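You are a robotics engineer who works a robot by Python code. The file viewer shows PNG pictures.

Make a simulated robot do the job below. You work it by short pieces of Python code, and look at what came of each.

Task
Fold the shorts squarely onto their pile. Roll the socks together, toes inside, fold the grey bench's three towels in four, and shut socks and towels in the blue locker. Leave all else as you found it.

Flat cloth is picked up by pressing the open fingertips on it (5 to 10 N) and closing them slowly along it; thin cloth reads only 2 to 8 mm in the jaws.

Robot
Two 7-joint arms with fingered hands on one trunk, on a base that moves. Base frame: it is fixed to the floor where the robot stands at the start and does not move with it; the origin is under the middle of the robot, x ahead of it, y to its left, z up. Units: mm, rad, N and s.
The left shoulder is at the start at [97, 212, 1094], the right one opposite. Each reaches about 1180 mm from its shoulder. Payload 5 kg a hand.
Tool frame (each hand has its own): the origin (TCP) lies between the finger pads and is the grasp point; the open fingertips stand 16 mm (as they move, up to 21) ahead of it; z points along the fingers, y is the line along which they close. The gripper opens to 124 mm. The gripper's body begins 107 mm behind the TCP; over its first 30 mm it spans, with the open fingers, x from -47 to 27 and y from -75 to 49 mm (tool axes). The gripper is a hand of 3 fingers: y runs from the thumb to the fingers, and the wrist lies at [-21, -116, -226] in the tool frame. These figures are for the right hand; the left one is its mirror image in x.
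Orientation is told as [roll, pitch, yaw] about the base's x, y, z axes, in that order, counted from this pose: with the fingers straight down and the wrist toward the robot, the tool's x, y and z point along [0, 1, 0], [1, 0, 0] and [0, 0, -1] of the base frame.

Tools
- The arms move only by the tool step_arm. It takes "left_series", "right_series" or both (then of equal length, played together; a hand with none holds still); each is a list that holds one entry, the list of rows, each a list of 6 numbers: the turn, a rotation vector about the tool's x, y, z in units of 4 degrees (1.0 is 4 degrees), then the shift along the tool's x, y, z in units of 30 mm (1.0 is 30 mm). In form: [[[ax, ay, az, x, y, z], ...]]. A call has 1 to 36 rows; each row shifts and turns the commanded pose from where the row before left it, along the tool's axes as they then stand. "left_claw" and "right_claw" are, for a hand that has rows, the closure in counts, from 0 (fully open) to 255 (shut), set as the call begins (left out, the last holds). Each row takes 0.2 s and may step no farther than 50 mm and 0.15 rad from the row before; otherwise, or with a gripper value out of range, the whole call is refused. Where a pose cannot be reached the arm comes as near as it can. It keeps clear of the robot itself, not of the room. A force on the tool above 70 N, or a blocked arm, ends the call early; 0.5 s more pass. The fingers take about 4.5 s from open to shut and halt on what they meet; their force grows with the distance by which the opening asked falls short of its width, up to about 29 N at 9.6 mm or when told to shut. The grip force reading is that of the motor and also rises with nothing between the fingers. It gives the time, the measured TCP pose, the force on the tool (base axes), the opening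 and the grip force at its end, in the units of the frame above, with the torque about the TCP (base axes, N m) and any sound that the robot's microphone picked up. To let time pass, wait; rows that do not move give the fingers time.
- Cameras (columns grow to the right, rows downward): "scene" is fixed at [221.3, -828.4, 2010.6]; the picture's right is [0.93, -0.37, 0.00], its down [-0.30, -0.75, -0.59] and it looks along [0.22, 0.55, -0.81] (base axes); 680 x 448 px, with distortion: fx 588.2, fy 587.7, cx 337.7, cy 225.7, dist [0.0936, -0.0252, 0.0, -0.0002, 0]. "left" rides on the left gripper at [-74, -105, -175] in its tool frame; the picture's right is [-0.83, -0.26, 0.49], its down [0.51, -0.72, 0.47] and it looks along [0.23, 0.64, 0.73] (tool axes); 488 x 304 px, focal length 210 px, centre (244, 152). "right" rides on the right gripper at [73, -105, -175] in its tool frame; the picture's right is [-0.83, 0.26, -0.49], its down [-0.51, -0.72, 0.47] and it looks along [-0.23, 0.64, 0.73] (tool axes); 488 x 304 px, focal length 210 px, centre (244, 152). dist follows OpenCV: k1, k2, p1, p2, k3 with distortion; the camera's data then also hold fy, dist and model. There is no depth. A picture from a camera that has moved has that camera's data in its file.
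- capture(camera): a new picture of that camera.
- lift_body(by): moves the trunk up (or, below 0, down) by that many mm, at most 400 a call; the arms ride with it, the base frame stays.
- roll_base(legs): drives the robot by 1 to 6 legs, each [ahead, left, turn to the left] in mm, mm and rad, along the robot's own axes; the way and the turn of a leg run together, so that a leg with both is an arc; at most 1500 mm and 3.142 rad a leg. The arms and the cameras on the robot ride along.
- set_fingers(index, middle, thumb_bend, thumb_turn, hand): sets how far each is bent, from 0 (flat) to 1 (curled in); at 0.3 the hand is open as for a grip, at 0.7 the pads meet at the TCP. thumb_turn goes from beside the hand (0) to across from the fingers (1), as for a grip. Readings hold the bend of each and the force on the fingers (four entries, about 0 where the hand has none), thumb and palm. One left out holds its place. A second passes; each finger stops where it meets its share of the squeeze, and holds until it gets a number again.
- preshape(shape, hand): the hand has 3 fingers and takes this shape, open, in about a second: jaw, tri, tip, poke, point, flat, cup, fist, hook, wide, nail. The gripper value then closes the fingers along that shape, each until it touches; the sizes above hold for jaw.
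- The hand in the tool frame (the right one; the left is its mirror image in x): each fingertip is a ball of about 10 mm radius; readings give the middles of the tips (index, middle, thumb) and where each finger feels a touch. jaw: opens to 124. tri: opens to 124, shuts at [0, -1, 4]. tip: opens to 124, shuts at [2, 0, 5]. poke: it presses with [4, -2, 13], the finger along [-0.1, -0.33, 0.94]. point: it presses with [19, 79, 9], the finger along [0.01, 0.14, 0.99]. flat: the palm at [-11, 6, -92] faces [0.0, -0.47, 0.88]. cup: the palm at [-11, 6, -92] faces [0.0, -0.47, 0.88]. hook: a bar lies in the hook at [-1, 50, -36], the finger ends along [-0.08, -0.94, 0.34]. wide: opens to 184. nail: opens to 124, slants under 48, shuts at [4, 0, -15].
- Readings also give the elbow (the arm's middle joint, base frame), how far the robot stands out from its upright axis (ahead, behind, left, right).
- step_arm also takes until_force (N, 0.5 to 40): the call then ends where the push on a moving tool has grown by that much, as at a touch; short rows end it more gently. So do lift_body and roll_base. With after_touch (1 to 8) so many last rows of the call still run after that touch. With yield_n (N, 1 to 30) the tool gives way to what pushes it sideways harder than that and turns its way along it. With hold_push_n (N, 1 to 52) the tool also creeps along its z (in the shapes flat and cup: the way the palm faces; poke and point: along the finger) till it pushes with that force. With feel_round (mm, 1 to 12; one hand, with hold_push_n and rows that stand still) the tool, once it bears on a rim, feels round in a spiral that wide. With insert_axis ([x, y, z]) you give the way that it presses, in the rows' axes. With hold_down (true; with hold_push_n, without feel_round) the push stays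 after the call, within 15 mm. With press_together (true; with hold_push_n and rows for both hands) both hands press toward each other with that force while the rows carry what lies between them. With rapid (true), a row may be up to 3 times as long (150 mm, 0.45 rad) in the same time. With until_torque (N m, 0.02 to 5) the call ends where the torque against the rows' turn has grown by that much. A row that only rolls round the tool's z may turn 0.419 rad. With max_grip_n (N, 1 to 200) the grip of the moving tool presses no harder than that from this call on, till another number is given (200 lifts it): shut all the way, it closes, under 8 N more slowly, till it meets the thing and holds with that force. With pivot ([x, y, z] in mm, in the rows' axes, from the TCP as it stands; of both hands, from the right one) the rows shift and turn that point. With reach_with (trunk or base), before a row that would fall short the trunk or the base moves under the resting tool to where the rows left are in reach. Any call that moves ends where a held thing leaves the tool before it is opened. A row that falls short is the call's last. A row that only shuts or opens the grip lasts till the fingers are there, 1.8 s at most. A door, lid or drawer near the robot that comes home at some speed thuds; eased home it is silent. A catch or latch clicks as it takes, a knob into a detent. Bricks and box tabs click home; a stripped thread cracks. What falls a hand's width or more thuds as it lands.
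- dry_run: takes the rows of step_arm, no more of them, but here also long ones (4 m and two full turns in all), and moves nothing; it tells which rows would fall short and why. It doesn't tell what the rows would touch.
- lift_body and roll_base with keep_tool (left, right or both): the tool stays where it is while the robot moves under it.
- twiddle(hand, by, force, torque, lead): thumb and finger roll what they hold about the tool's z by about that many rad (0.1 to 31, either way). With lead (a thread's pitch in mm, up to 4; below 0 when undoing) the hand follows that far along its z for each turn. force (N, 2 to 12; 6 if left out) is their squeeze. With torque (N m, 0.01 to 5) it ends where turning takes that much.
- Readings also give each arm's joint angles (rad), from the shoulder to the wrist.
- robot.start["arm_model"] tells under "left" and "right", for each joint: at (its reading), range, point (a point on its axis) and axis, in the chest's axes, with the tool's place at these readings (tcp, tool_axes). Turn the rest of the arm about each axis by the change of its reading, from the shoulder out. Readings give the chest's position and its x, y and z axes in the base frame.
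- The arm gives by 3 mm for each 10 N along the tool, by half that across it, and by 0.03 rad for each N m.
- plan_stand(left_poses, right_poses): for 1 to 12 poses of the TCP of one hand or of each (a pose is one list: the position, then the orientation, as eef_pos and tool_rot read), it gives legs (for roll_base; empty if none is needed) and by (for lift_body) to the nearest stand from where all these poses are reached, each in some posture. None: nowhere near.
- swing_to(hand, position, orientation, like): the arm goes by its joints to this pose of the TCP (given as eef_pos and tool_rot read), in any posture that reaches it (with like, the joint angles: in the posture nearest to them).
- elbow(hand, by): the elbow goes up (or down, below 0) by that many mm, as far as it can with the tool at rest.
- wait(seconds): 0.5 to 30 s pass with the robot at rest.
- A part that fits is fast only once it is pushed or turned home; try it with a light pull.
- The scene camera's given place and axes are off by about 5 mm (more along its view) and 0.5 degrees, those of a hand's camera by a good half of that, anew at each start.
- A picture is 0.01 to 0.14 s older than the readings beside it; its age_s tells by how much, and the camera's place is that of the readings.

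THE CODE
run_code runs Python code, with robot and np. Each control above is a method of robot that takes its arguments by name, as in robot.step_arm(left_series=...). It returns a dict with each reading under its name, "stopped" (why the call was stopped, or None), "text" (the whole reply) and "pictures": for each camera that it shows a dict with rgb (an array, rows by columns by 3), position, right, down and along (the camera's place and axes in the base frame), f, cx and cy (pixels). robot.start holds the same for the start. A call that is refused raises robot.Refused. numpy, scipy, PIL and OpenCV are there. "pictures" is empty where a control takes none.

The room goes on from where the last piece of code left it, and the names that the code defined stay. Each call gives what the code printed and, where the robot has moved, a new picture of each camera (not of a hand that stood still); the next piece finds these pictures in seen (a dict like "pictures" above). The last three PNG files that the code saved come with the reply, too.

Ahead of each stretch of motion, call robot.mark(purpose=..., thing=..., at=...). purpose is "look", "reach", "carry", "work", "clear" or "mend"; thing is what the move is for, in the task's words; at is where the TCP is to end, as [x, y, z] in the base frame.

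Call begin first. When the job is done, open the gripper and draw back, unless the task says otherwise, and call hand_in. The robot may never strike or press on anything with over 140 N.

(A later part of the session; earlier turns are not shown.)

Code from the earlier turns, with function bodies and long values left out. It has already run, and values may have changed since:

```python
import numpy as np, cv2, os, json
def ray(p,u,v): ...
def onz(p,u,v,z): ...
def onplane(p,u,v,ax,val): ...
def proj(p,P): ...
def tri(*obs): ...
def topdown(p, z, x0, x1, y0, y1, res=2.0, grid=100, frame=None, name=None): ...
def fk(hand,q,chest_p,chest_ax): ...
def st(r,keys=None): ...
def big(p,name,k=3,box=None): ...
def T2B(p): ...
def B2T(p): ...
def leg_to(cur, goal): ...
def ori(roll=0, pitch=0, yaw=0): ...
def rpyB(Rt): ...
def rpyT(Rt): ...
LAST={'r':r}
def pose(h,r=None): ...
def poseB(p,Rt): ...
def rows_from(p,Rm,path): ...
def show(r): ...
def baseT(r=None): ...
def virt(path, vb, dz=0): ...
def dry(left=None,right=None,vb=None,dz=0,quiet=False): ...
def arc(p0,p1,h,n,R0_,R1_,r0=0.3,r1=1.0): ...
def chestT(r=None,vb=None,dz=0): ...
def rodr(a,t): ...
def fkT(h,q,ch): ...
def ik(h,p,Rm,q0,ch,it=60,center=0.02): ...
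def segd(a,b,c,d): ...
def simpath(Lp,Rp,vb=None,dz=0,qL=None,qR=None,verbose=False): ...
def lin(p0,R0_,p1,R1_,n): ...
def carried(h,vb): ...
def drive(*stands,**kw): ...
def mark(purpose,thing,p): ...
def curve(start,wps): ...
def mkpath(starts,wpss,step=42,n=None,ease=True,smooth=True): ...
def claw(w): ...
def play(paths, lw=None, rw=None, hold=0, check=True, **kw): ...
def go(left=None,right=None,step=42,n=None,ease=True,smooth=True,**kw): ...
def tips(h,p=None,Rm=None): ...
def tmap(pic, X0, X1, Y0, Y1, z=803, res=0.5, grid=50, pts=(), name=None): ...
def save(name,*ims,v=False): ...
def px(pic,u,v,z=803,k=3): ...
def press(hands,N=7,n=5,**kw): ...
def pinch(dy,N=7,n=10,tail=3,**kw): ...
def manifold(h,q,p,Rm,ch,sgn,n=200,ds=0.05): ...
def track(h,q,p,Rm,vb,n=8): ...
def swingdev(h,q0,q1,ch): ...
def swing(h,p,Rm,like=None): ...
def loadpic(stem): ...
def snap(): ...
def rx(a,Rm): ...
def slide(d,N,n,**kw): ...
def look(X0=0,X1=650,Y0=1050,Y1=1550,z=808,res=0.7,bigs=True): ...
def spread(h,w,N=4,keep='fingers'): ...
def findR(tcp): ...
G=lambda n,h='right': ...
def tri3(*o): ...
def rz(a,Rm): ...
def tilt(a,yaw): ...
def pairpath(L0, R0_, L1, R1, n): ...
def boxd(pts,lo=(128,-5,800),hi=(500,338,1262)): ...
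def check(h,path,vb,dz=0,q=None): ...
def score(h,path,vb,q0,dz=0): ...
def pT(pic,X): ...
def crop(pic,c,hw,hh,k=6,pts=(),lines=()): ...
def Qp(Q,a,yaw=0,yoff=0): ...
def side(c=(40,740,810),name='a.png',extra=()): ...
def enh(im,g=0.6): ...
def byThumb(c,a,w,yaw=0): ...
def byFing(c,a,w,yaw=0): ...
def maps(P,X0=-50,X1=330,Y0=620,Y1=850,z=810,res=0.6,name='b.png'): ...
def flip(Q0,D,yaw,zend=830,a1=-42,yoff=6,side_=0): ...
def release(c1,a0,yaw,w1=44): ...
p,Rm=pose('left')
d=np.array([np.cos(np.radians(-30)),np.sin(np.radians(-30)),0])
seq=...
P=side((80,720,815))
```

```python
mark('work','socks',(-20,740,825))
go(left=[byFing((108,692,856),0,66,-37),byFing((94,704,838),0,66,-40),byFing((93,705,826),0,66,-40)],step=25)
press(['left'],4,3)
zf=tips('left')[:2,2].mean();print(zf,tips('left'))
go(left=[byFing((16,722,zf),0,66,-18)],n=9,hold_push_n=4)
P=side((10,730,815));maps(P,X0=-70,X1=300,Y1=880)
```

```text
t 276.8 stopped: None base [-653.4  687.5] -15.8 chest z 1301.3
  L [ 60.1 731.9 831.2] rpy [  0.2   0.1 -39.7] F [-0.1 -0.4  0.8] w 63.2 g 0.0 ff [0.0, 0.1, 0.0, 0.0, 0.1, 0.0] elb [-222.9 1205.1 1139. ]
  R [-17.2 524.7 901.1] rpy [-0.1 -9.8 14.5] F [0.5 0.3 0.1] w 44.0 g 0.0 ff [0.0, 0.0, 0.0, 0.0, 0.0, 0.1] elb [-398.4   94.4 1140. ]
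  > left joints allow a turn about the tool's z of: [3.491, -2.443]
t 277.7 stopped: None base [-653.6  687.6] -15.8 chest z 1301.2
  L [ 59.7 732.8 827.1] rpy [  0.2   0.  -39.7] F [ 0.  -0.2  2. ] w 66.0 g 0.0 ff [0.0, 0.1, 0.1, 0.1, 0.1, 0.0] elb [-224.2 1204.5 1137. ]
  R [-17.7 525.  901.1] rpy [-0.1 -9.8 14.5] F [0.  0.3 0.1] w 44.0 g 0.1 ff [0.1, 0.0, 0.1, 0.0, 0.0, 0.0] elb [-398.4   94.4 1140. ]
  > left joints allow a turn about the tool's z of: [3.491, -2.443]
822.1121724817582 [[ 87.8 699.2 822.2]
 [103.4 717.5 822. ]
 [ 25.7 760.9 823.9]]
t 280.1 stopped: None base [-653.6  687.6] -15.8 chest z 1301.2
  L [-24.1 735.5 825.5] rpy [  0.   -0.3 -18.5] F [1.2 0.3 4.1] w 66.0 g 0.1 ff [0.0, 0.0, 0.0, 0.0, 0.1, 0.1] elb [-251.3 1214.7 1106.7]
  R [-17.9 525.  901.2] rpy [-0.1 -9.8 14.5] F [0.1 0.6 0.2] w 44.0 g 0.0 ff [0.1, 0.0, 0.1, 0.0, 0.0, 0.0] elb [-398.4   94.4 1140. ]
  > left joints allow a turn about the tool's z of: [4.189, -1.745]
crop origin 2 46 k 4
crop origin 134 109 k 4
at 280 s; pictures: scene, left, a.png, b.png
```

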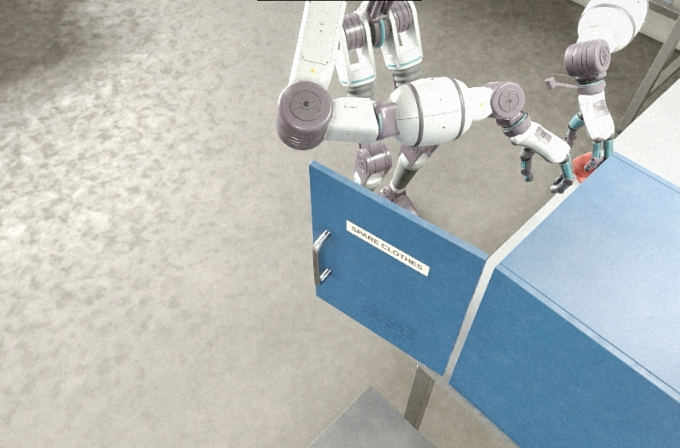

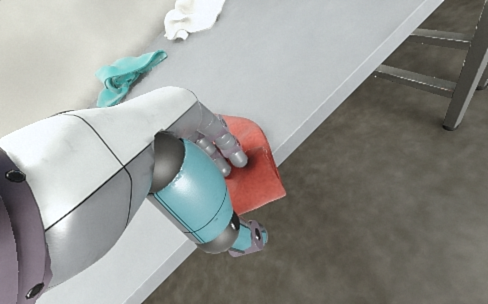

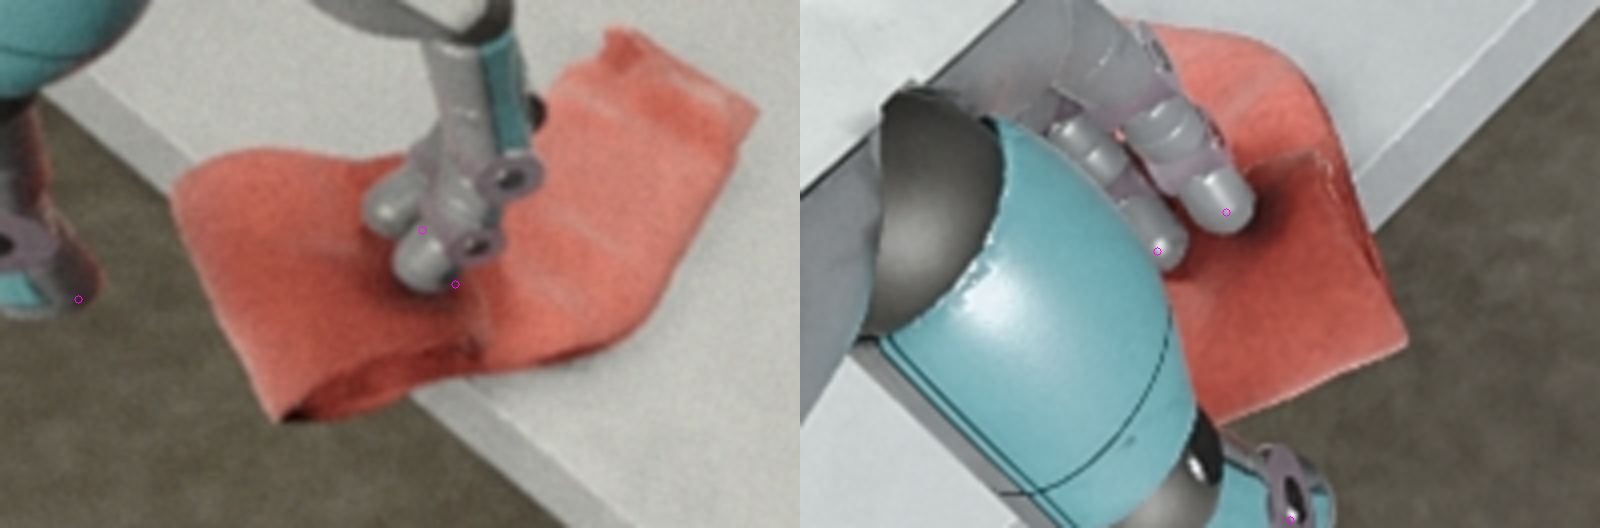

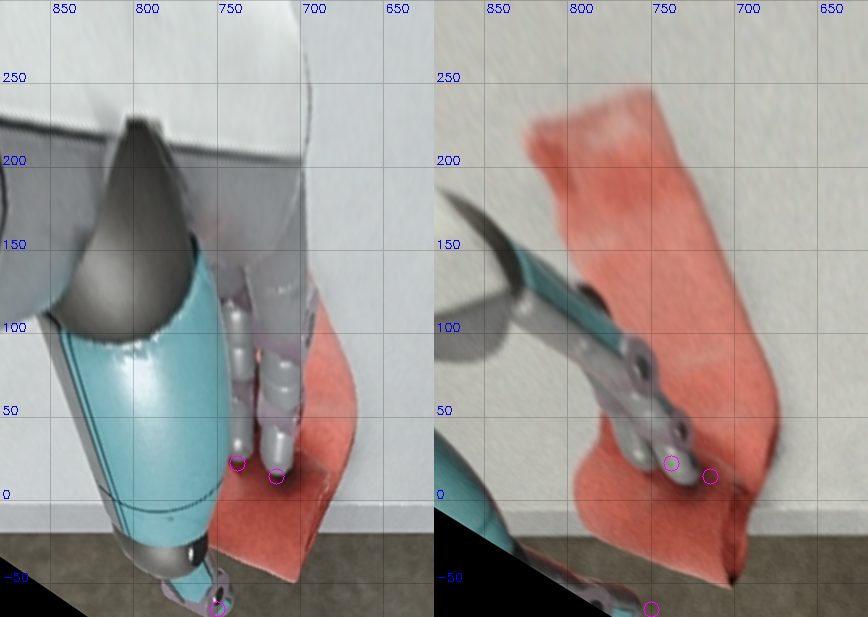

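```python
def under(yaw,Xend=5,dz=2.5,wend=6):
    F=tips('left')[:2].mean(0);p0,R0_=pose('left');w0=LAST['r']['left_width']
    off=p0-byFing(F,0,w0,yaw)[0]
    n=max(12,int((w0-wend)/5.5)+4);seq=[]
    d=np.array([1,np.tan(np.radians(yaw)),0])
    for i in range(1,n+1):
        a=min(62,7.8*i);w=max(wend,min(w0,w0-5.5*(i-1)))
        c=F+d*(Xend-F[0])*a/62+[0,0,dz*min(1,i/2)]
        p,Rm=byFing(c,a,w,yaw);seq.append((p+off,Rm))
        if i in(4,6,8,n):print(i,a,w,'thumb',p+off+Rm@[0,-10-w/2,4])
    return play({'left':seq},lw=0)
under(-18.5)
P=side((0,735,810));print(tips('left'))
```

```text
4 31.2 49.5 thumb [-46.6 743.  787.9]
6 46.8 38.5 thumb [-31.6 738.  781.2]
8 62 27.5 thumb [-18.1 733.5 781.8]
14 62 6 thumb [ -8.5 730.3 800.8]
t 283.6 stopped: None base [-653.6  687.6] -15.8 chest z 1300.7
  L [ -7.7 730.1 813.3] rpy [  0.  -61.4 -18.2] F [-1.7  1.   2.3] w 3.8 g 29.5 ff [0.0, 0.0, 0.1, 0.0, 0.1, 0.1] elb [-351.9 1215.1 1007.1]
  R [-17.9 525.1 901.5] rpy [-0.1 -9.8 14.5] F [0.2 0.6 0. ] w 44.0 g 0.1 ff [0.1, 0.0, 0.0, 0.1, 0.0, 0.0] elb [-398.4   94.4 1140. ]
  > left joints allow a turn about the tool's z of: [4.887, -3.491]
crop origin 0 49 k 4
crop origin 139 135 k 4
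[[ -2.2 717.6 819.6]
 [  5.  741.9 819.2]
 [-13.3 730.  796.7]]
at 284 s; pictures: scene, left, a.png
```

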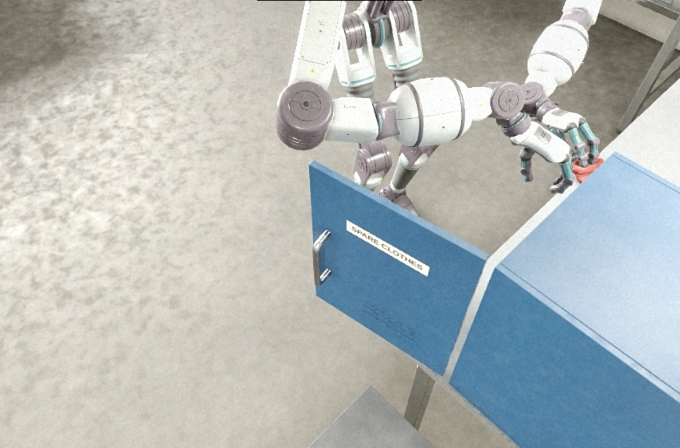

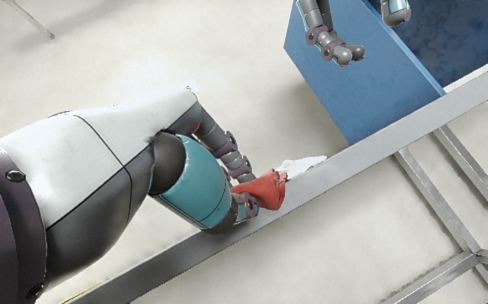

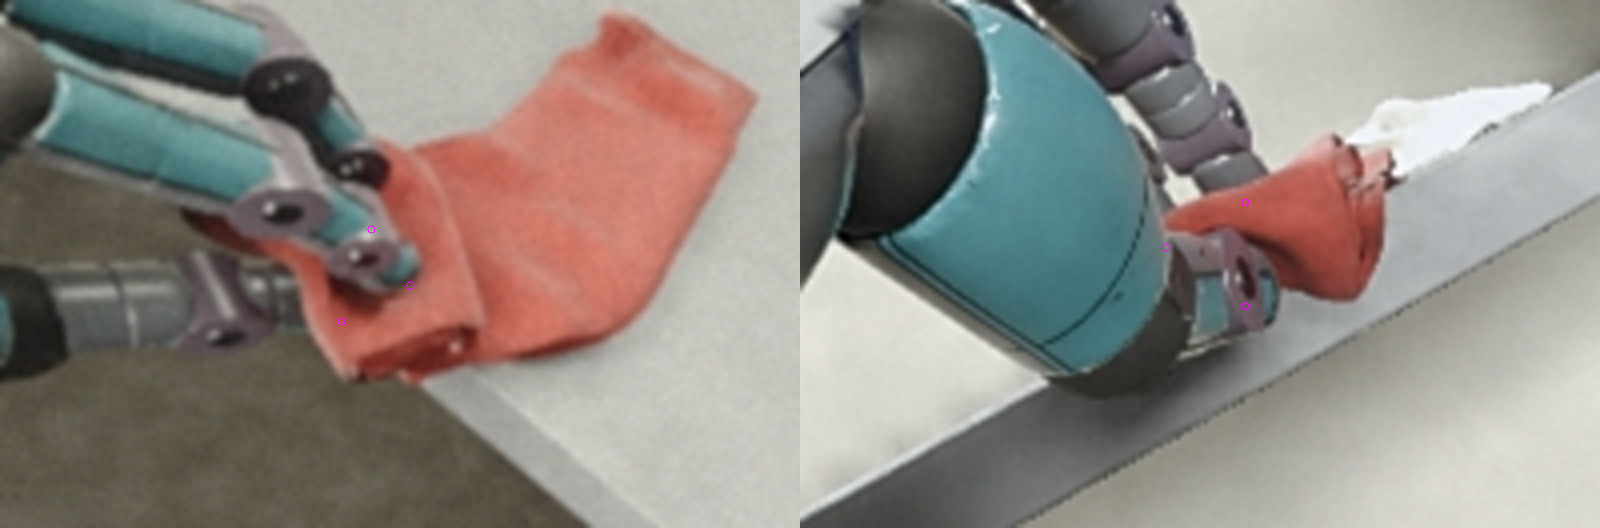

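```python
a=enh(crop(P['right'],(0,735,810),45,35,k=9),0.8);b=enh(crop(P['left'],(-5,720,806),45,35,k=9),0.8)
save('a.png',a,b);maps(P,X0=-70,X1=300,Y1=880)
```

```text
crop origin 47 80 k 9
crop origin 209 162 k 9
at 284 s; pictures: a.png, b.png
```

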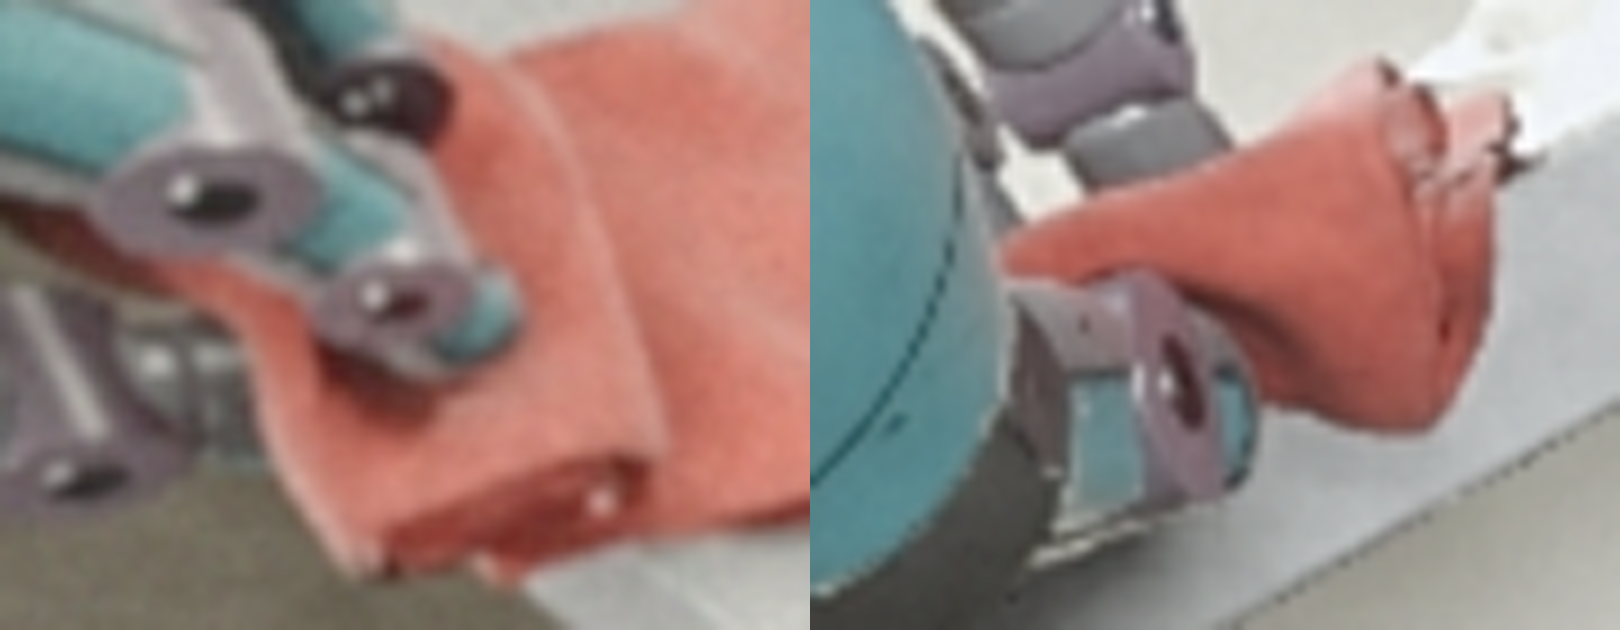

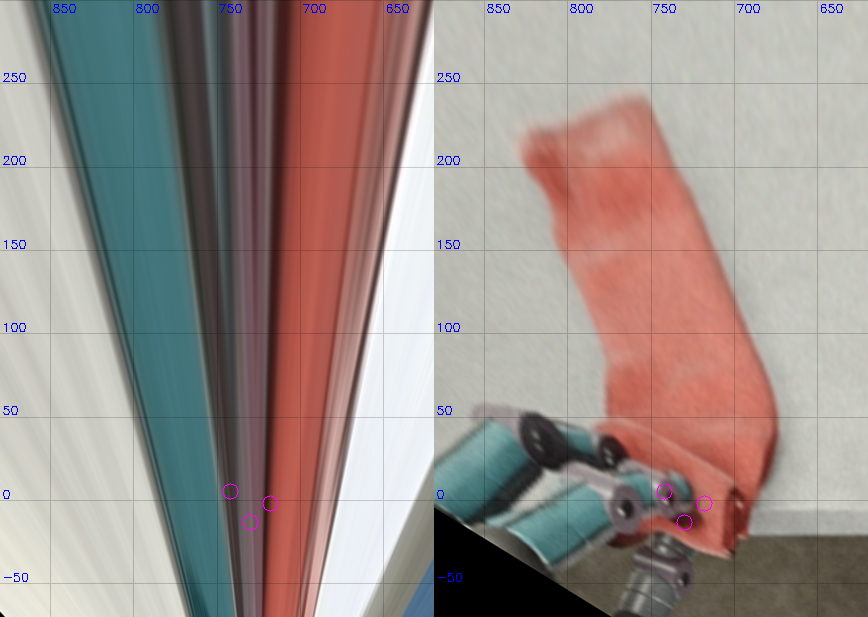

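```python
def flip(D,yaw0,yaw1,dirn,zend=828,a1=-42):
    T=tips('left');Q0=(T[:2].mean(0)+T[2])/2;p0,R0_=pose('left');loc=R0_.T@(Q0-p0)
    d=np.array([np.cos(np.radians(dirn)),np.sin(np.radians(dirn)),0]);w=[]
    for f,z,a in((0.1,0.75,42),(0.31,1.3,15),(0.66,1.45,-15),(1,1,a1)):
        q=Q0+d*D*f;q[2]=Q0[2]+(zend-Q0[2])*z;Rm=tilt(a,yaw0+(yaw1-yaw0)*f);w.append((q-Rm@loc,Rm))
    return go(left=w,step=30)
def release(dfw,zt,a0,yaw,w1=58):
    c0=tips('left')[2];w0=LAST['r']['left_width'];p0,_=pose('left');n=int((w1-w0)/5.5)+3
    d=np.array([np.cos(np.radians(yaw)),np.sin(np.radians(yaw)),0])
    off=p0-byThumb(c0,a0,w0,yaw)[0];seq=[];a=a0
    fr=[0,0,0.15,0.42,0.7,0.9]+[1]*20;dec=[1,1,0.7,0.35,0.1]+[0]*20
    for i in range(n):
        w=min(w1,w0+max(0,5.5*(i-1.3)));c=c0+d*dfw*fr[i];c[2]=c0[2]+(zt-c0[2])*fr[i]
        want=-np.degrees(np.arcsin(np.clip((c[2]-818)/(21+w),0,1)))
        a=min(a+8.2,max(a+(3 if i<2 else 8.2 if a<-14 else 0),want))
        p,Rm=byThumb(c,a,w,yaw);seq.append((p+off*dec[i],Rm))
    return play({'left':seq},lw=w1)
mark('work','socks',(85,710,828))
flip(58,-18.2,-10,-16)
P=side((45,720,820));print(tips('left'))
```

```text
t 287.3 stopped: None base [-653.6  687.6] -15.8 chest z 1301.0
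  L [ 55.9 711.8 827.6] rpy [ -0.1  42.  -10.3] F [-0.4  0.8  1.5] w 0.0 g 28.9 ff [0.0, 0.1, 0.0, 0.1, 0.1, 0.1] elb [-147.9 1072.1 1093.9]
  R [-17.6 525.1 901.2] rpy [-0.1 -9.8 14.5] F [0.4 0.8 0. ] w 44.0 g 0.1 ff [0.0, 0.0, 0.0, 0.0, 0.1, 0.1] elb [-398.4   94.4 1140. ]
  > left joints allow a turn about the tool's z of: [2.094, -1.92]
crop origin 30 40 k 4
crop origin 144 139 k 4
[[ 55.8 702.8 818.1]
 [ 58.8 727.6 821.2]
 [ 40.2 713.4 835.6]]
at 288 s; pictures: scene, left, a.png
```

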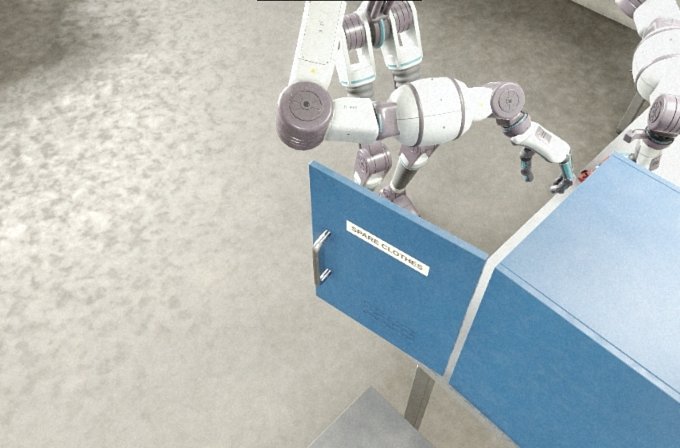

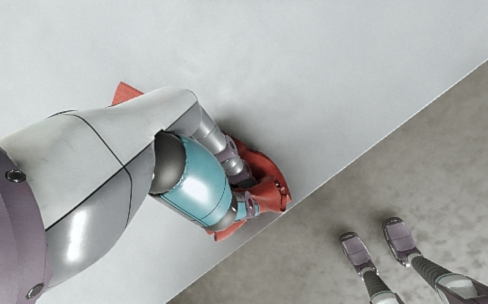

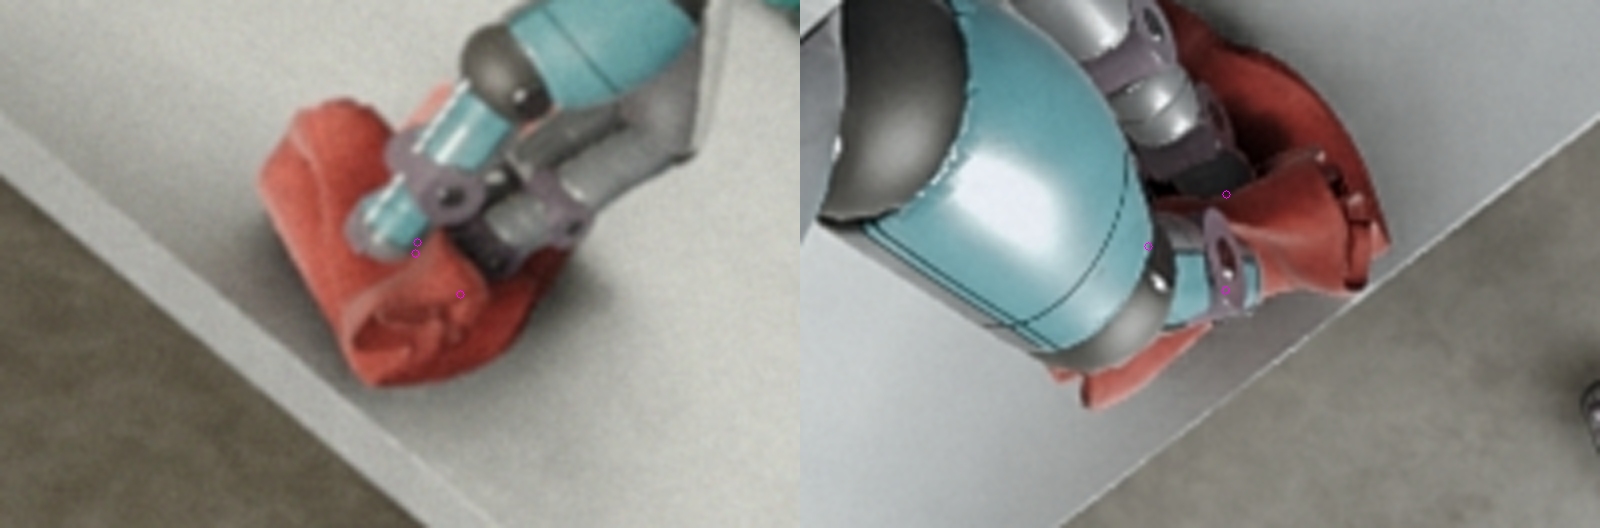

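```python
release(4,825,-42,-10.3)
P=side((60,720,815));maps(P,X0=-30,X1=300,Y1=900)
```

```text
t 290.9 stopped: None base [-653.6  687.6] -15.8 chest z 1301.6
  L [ 82.6 706.  826.1] rpy [ -0.2   5.  -10.2] F [-0.1  0.2 -0.2] w 57.6 g 0.0 ff [0.1, 0.0, 0.0, 0.1, 0.0, 0.1] elb [-197.2 1144.7 1088.2]
  R [-17.5 525.  901.1] rpy [-0.1 -9.8 14.5] F [0.1 0.6 0. ] w 44.0 g 0.0 ff [0.0, 0.1, 0.0, 0.0, 0.0, 0.0] elb [-398.4   94.4 1140. ]
  > left joints allow a turn about the tool's z of: [3.84, -1.92]
crop origin 37 40 k 4
crop origin 146 158 k 4
at 291 s; pictures: scene, left, a.png, b.png
```

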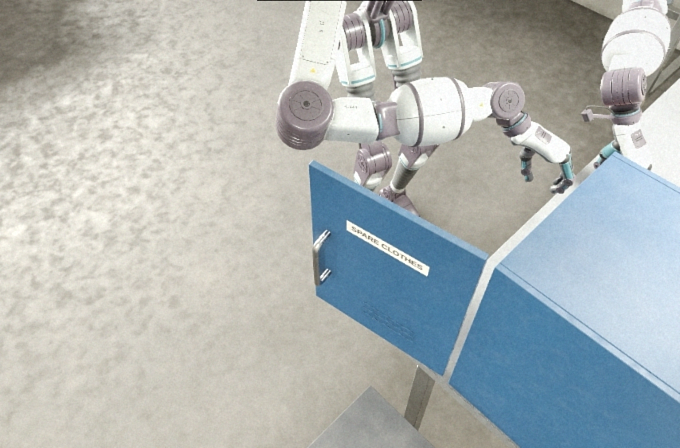

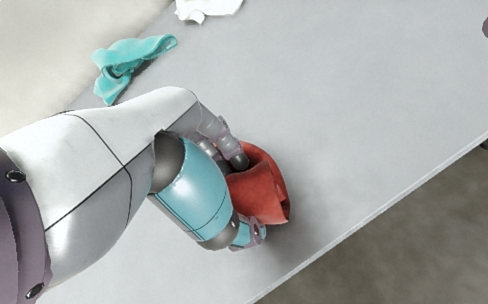

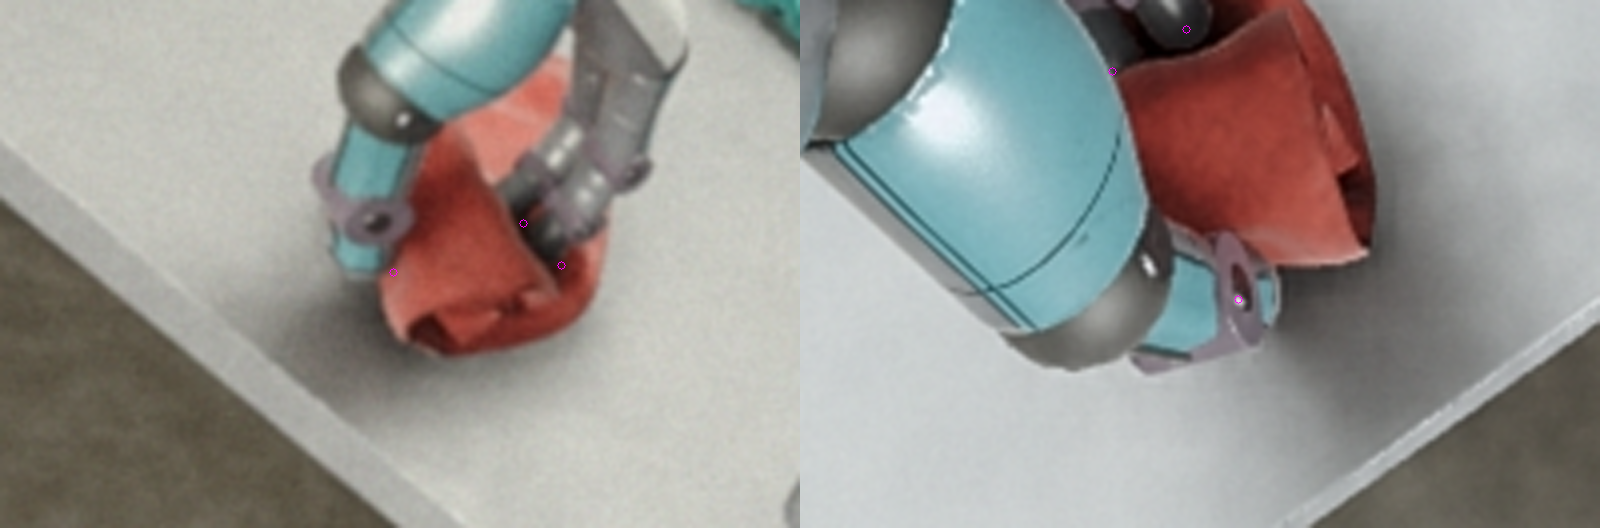

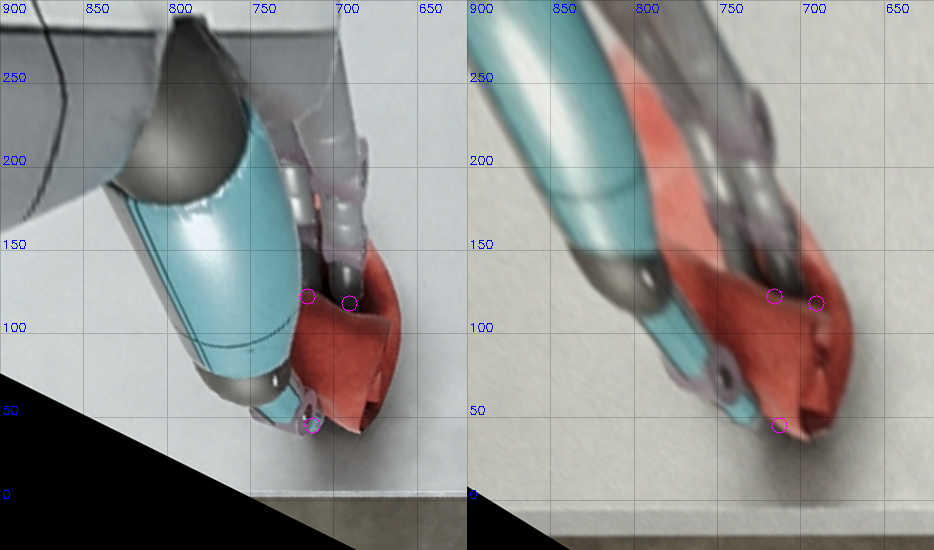

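```python
p,Rm=pose('left')
d=np.array([np.cos(np.radians(-10)),np.sin(np.radians(-10)),0])
seq=[(p+d*a+[0,0,z],tilt(t,y)) for a,z,y,t in((2,5,-11,-4),(6,12,-12,-3),(8,22,-14,-2),(5,32,-16,-1),(-4,38,-18,0))]
play({'left':seq},lw=66)
P=side((80,720,815));maps(P,X0=-30,X1=300,Y1=900)
```

```text
t 292.6 stopped: None base [-653.6  687.6] -15.8 chest z 1301.7
  L [ 78.7 707.  864.1] rpy [  0.1  -0.2 -18. ] F [0.2 0.1 0. ] w 64.4 g 0.1 ff [0.1, 0.1, 0.0, 0.0, 0.0, 0.1] elb [-206.3 1166.7 1103.8]
  R [-17.9 525.1 901.2] rpy [-0.1 -9.8 14.5] F [0.3 0.8 0.2] w 44.0 g 0.1 ff [0.1, 0.1, 0.1, 0.1, 0.1, 0.1] elb [-398.4   94.4 1140. ]
  > left joints allow a turn about the tool's z of: [3.84, -1.92]
crop origin 47 36 k 4
crop origin 154 149 k 4
at 293 s; pictures: scene, left, a.png, b.png
```

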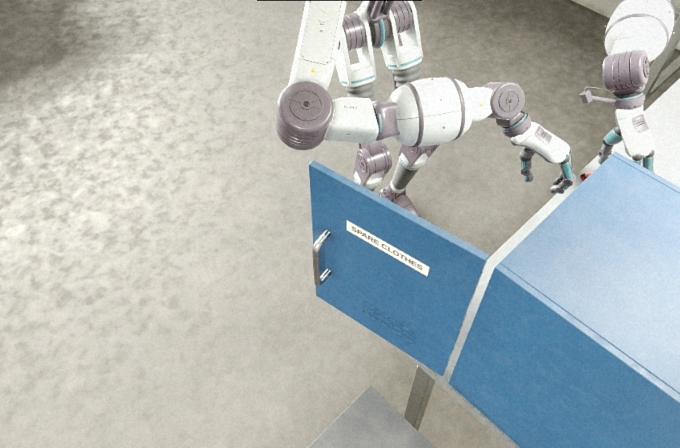

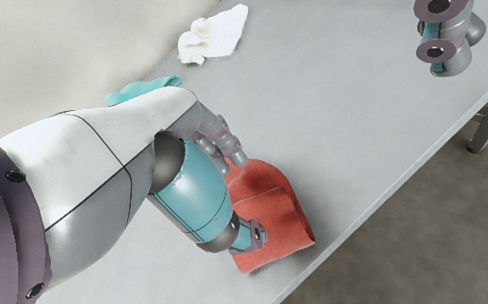

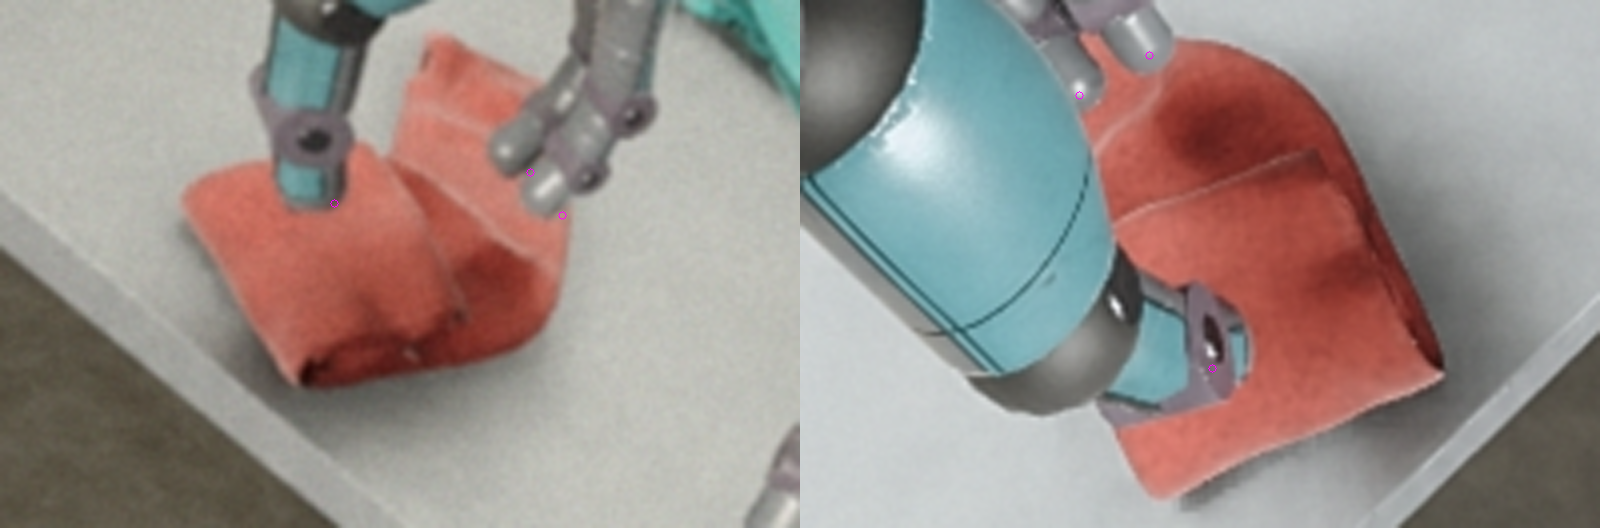

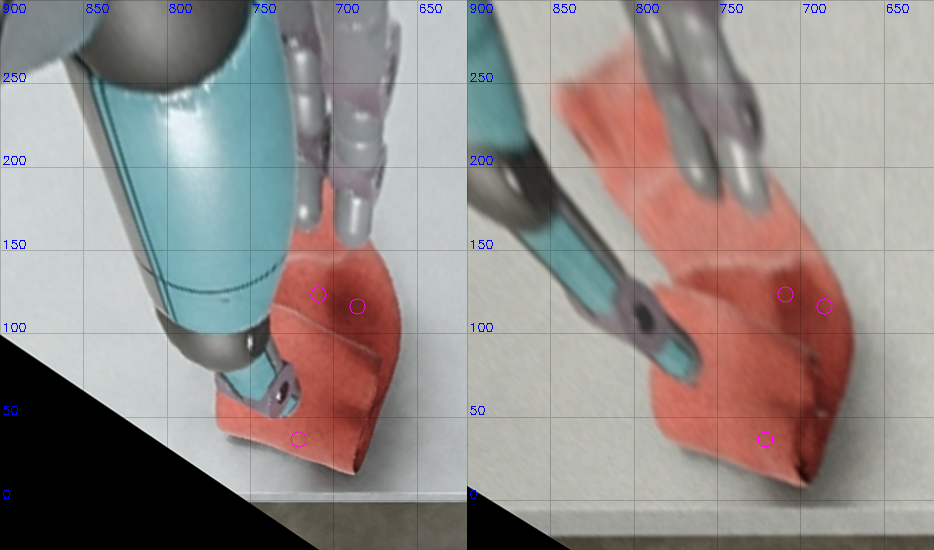

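```python
mark('mend','socks',(-20,725,825))
go(left=[byFing((88,706,858),0,66,-18),byFing((72,711,842),0,66,-18),byFing((71,711,825),0,66,-18)],step=25)
press(['left'],4,3)
zf=tips('left')[:2,2].mean();print(zf,tips('left'))
go(left=[byFing((21,716,zf),0,66,-8)],n=7,hold_push_n=4)
P=side((10,725,815));maps(P,X0=-70,X1=300,Y1=900)
```

```text
t 293.9 stopped: None base [-653.5  687.5] -15.8 chest z 1301.2
  L [ 30.5 723.6 829.5] rpy [  0.   -0.2 -18. ] F [0.3 0.2 0.5] w 64.4 g 0.0 ff [0.0, 0.0, 0.0, 0.0, 0.0, 0.0] elb [-231.6 1191.3 1098. ]
  R [-17.5 524.8 901.2] rpy [-0.1 -9.8 14.5] F [ 0.1  0.8 -0.1] w 44.0 g 0.1 ff [0.1, 0.0, 0.0, 0.1, 0.1, 0.0] elb [-398.4   94.4 1140. ]
  > left joints allow a turn about the tool's z of: [4.014, -1.92]
t 294.6 stopped: None base [-653.6  687.6] -15.8 chest z 1301.2
  L [ 30.3 723.6 827.3] rpy [  0.   -0.2 -18. ] F [0.1 0.6 2.1] w 66.2 g 0.0 ff [0.0, 0.0, 0.0, 0.0, 0.0, 0.0] elb [-232.7 1191.7 1097.1]
  R [-17.8 525.1 901.2] rpy [-0.1 -9.8 14.5] F [0.5 0.6 0.2] w 44.0 g 0.0 ff [0.1, 0.1, 0.1, 0.1, 0.0, 0.1] elb [-398.4   94.4 1140. ]
  > left joints allow a turn about the tool's z of: [4.014, -1.92]
822.7294709558091 [[ 68.9 701.5 823. ]
 [ 75.6 724.4 822.4]
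 [-12.2 737.6 823.1]]
t 296.5 stopped: None base [-653.5  687.5] -15.8 chest z 1301.2
  L [-20.8 722.  825. ] rpy [ 0.3 -0.1 -7.8] F [1.4 0.4 3.8] w 66.2 g 0.0 ff [0.0, 0.0, 0.1, 0.0, 0.1, 0.1] elb [-242.5 1186.2 1075.8]
  R [-17.8 525.  901.1] rpy [-0.1 -9.8 14.5] F [0.3 0.9 0.1] w 44.0 g 0.1 ff [0.0, 0.0, 0.0, 0.1, 0.0, 0.1] elb [-398.4   94.4 1140. ]
  > left joints allow a turn about the tool's z of: [4.363, -1.571]
crop origin 5 49 k 4
crop origin 134 112 k 4
at 297 s; pictures: scene, left, a.png, b.png
```

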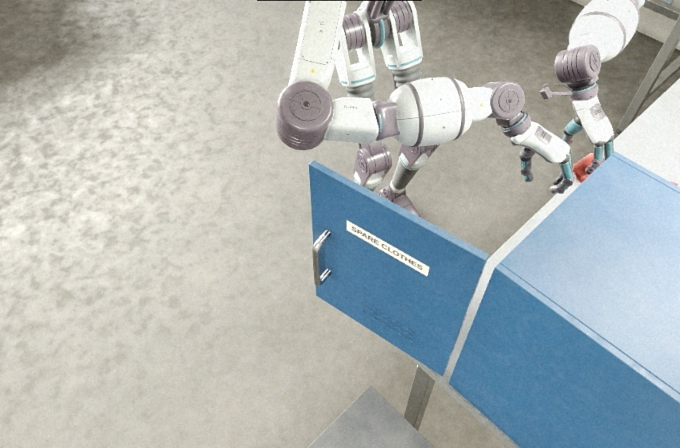

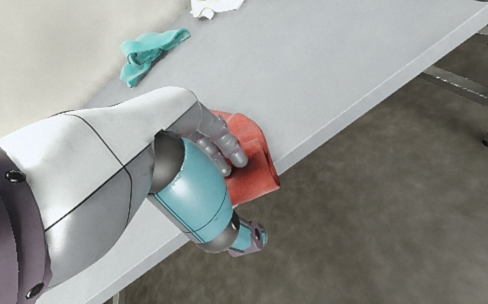

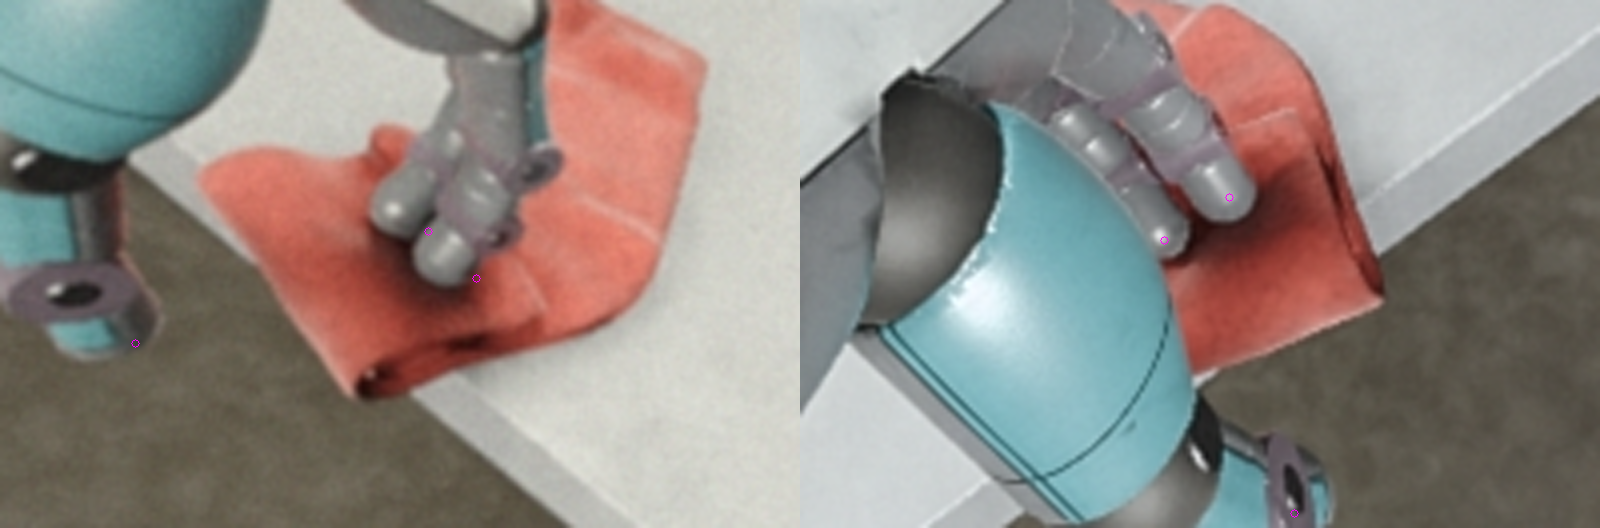

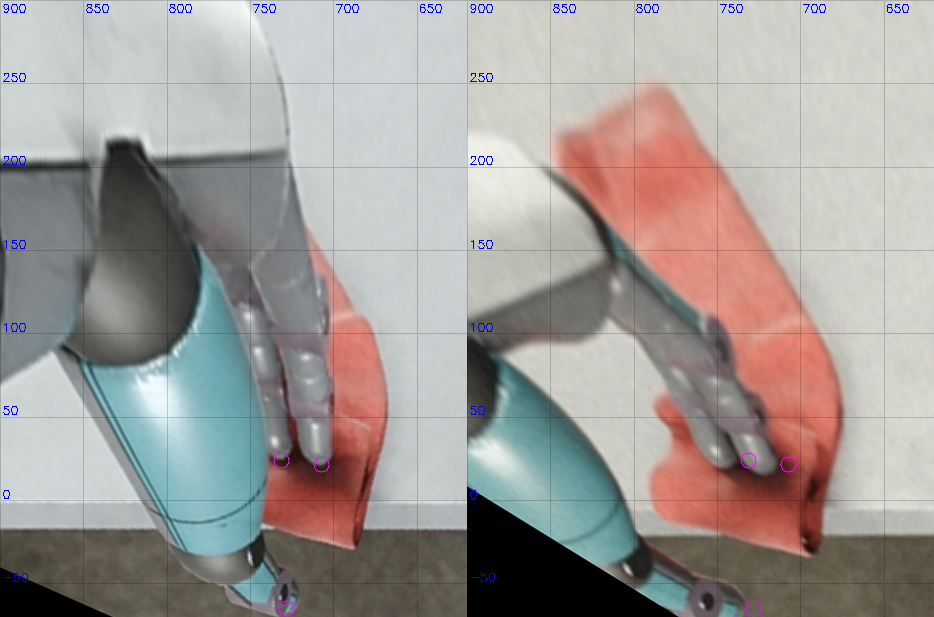

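```python
def under1(yaw,Xend=12,dz=1.0,wend=44,a1=62):
    F=tips('left')[:2].mean(0);p0,R0_=pose('left');w0=LAST['r']['left_width']
    off=p0-byFing(F,0,w0,yaw)[0];seq=[];d=np.array([1,np.tan(np.radians(yaw)),0])
    for i in range(1,9):
        a=a1*i/8;w=max(wend,min(w0,w0-5.5*(i-1)))
        c=F+d*(Xend-F[0])*i/8+[0,0,dz*min(1,i/2)]
        p,Rm=byFing(c,a,w,yaw);seq.append((p+off,Rm))
    return play({'left':seq},lw=wend)
under1(-8,wend=50)
P=side((0,725,805));print(tips('left'))
```

```text
t 298.7 stopped: None base [-653.6  687.6] -15.8 chest z 1301.5
  L [-10.  720.4 791.7] rpy [ -0.7 -61.7  -7.6] F [1.3 0.8 0.3] w 50.8 g 0.1 ff [0.0, 0.0, 0.0, 0.1, 0.0, 0.0] elb [-328.7 1174.3  980. ]
  R [-17.6 525.1 901.4] rpy [-0.1 -9.8 14.5] F [ 0.4  0.5 -0.2] w 44.0 g 0.1 ff [0.0, 0.0, 0.0, 0.1, 0.0, 0.0] elb [-398.4   94.4 1140. ]
  > left joints allow a turn about the tool's z of: [4.887, -3.316]
crop origin 0 57 k 4
crop origin 134 119 k 4
[[  9.8 709.9 820.7]
 [ 13.  734.3 820.2]
 [-24.  722.1 759. ]]
at 299 s; pictures: scene, left, a.png
```

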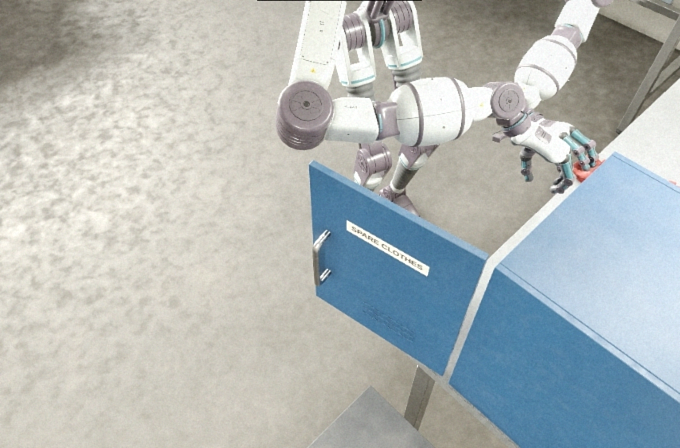

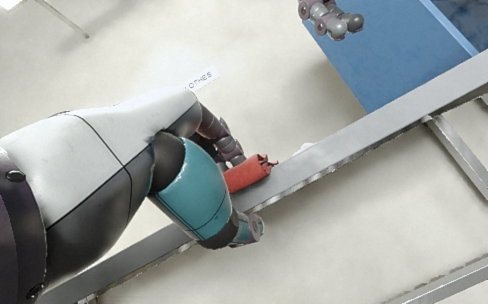

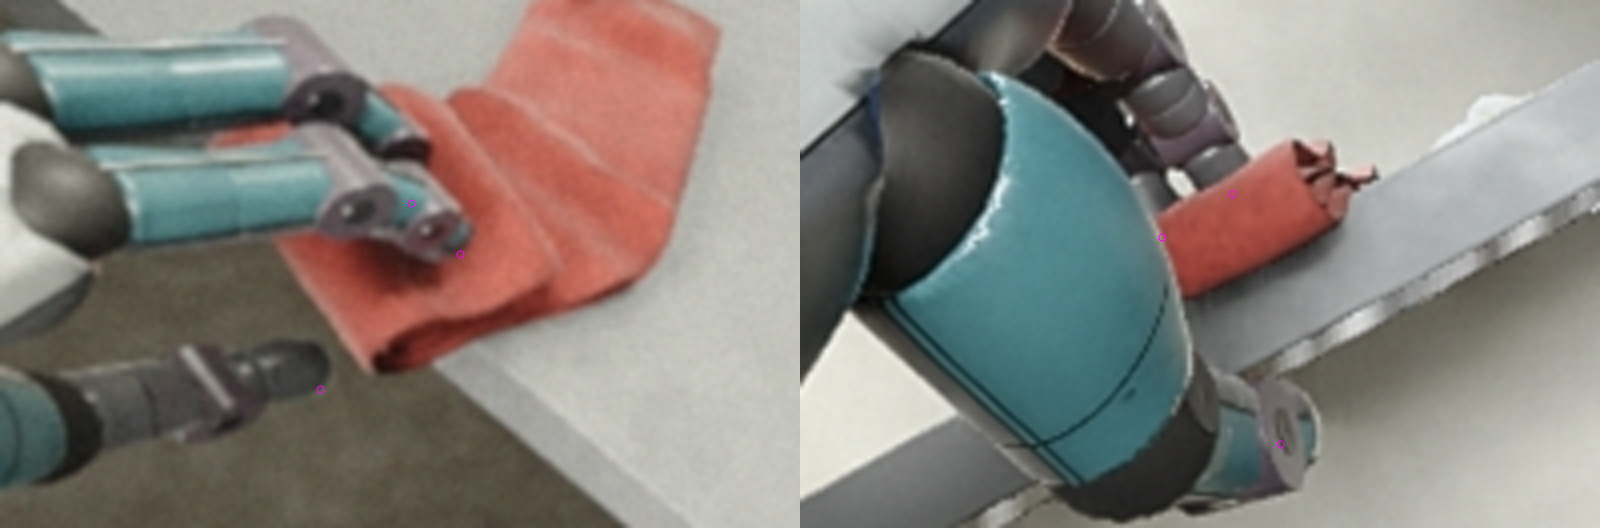

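```python
def under2(yaw,wend=6,dX=-3):
    F=tips('left')[:2].mean(0);p0,R0_=pose('left');w0=LAST['r']['left_width']
    off=p0-byFing(F,62,w0,yaw)[0];seq=[];n=int((w0-wend)/5.5)+4
    for i in range(1,n+1):
        w=max(wend,min(w0,w0-5.5*(i-1)));a=np.interp(w-wend,[0,9,19,44],[54,60,65,62]);f=np.interp(w-wend,[0,19],[1,0])
        p,Rm=byFing(F+[dX*f,0,2*f],a,w,yaw);seq.append((p+off,Rm))
    return play({'left':seq},lw=0)
under2(-8)
P=side((0,725,810));print(tips('left'))
```

```text
t 301.6 stopped: None base [-653.5  687.5] -15.8 chest z 1301.5
  L [ -3.5 719.2 817. ] rpy [  0.2 -54.1  -8.2] F [ 2.3 -0.2  6.2] w 0.0 g 28.8 ff [0.0, 0.0, 0.0, 0.0, 0.0, 0.0] elb [-321.8 1188.7  999.2]
  R [-18.1 525.  901. ] rpy [-0.1 -9.8 14.5] F [ 0.1  0.6 -0.3] w 44.0 g 0.1 ff [0.0, 0.0, 0.0, 0.0, 0.0, 0.0] elb [-398.4   94.4 1140. ]
  > left joints allow a turn about the tool's z of: [5.061, -3.142]
crop origin 0 54 k 4
crop origin 141 137 k 4
[[  2.9 708.5 818.5]
 [  4.5 734.4 815.7]
 [-10.3 719.6 800.7]]
at 302 s; pictures: scene, left, a.png
```

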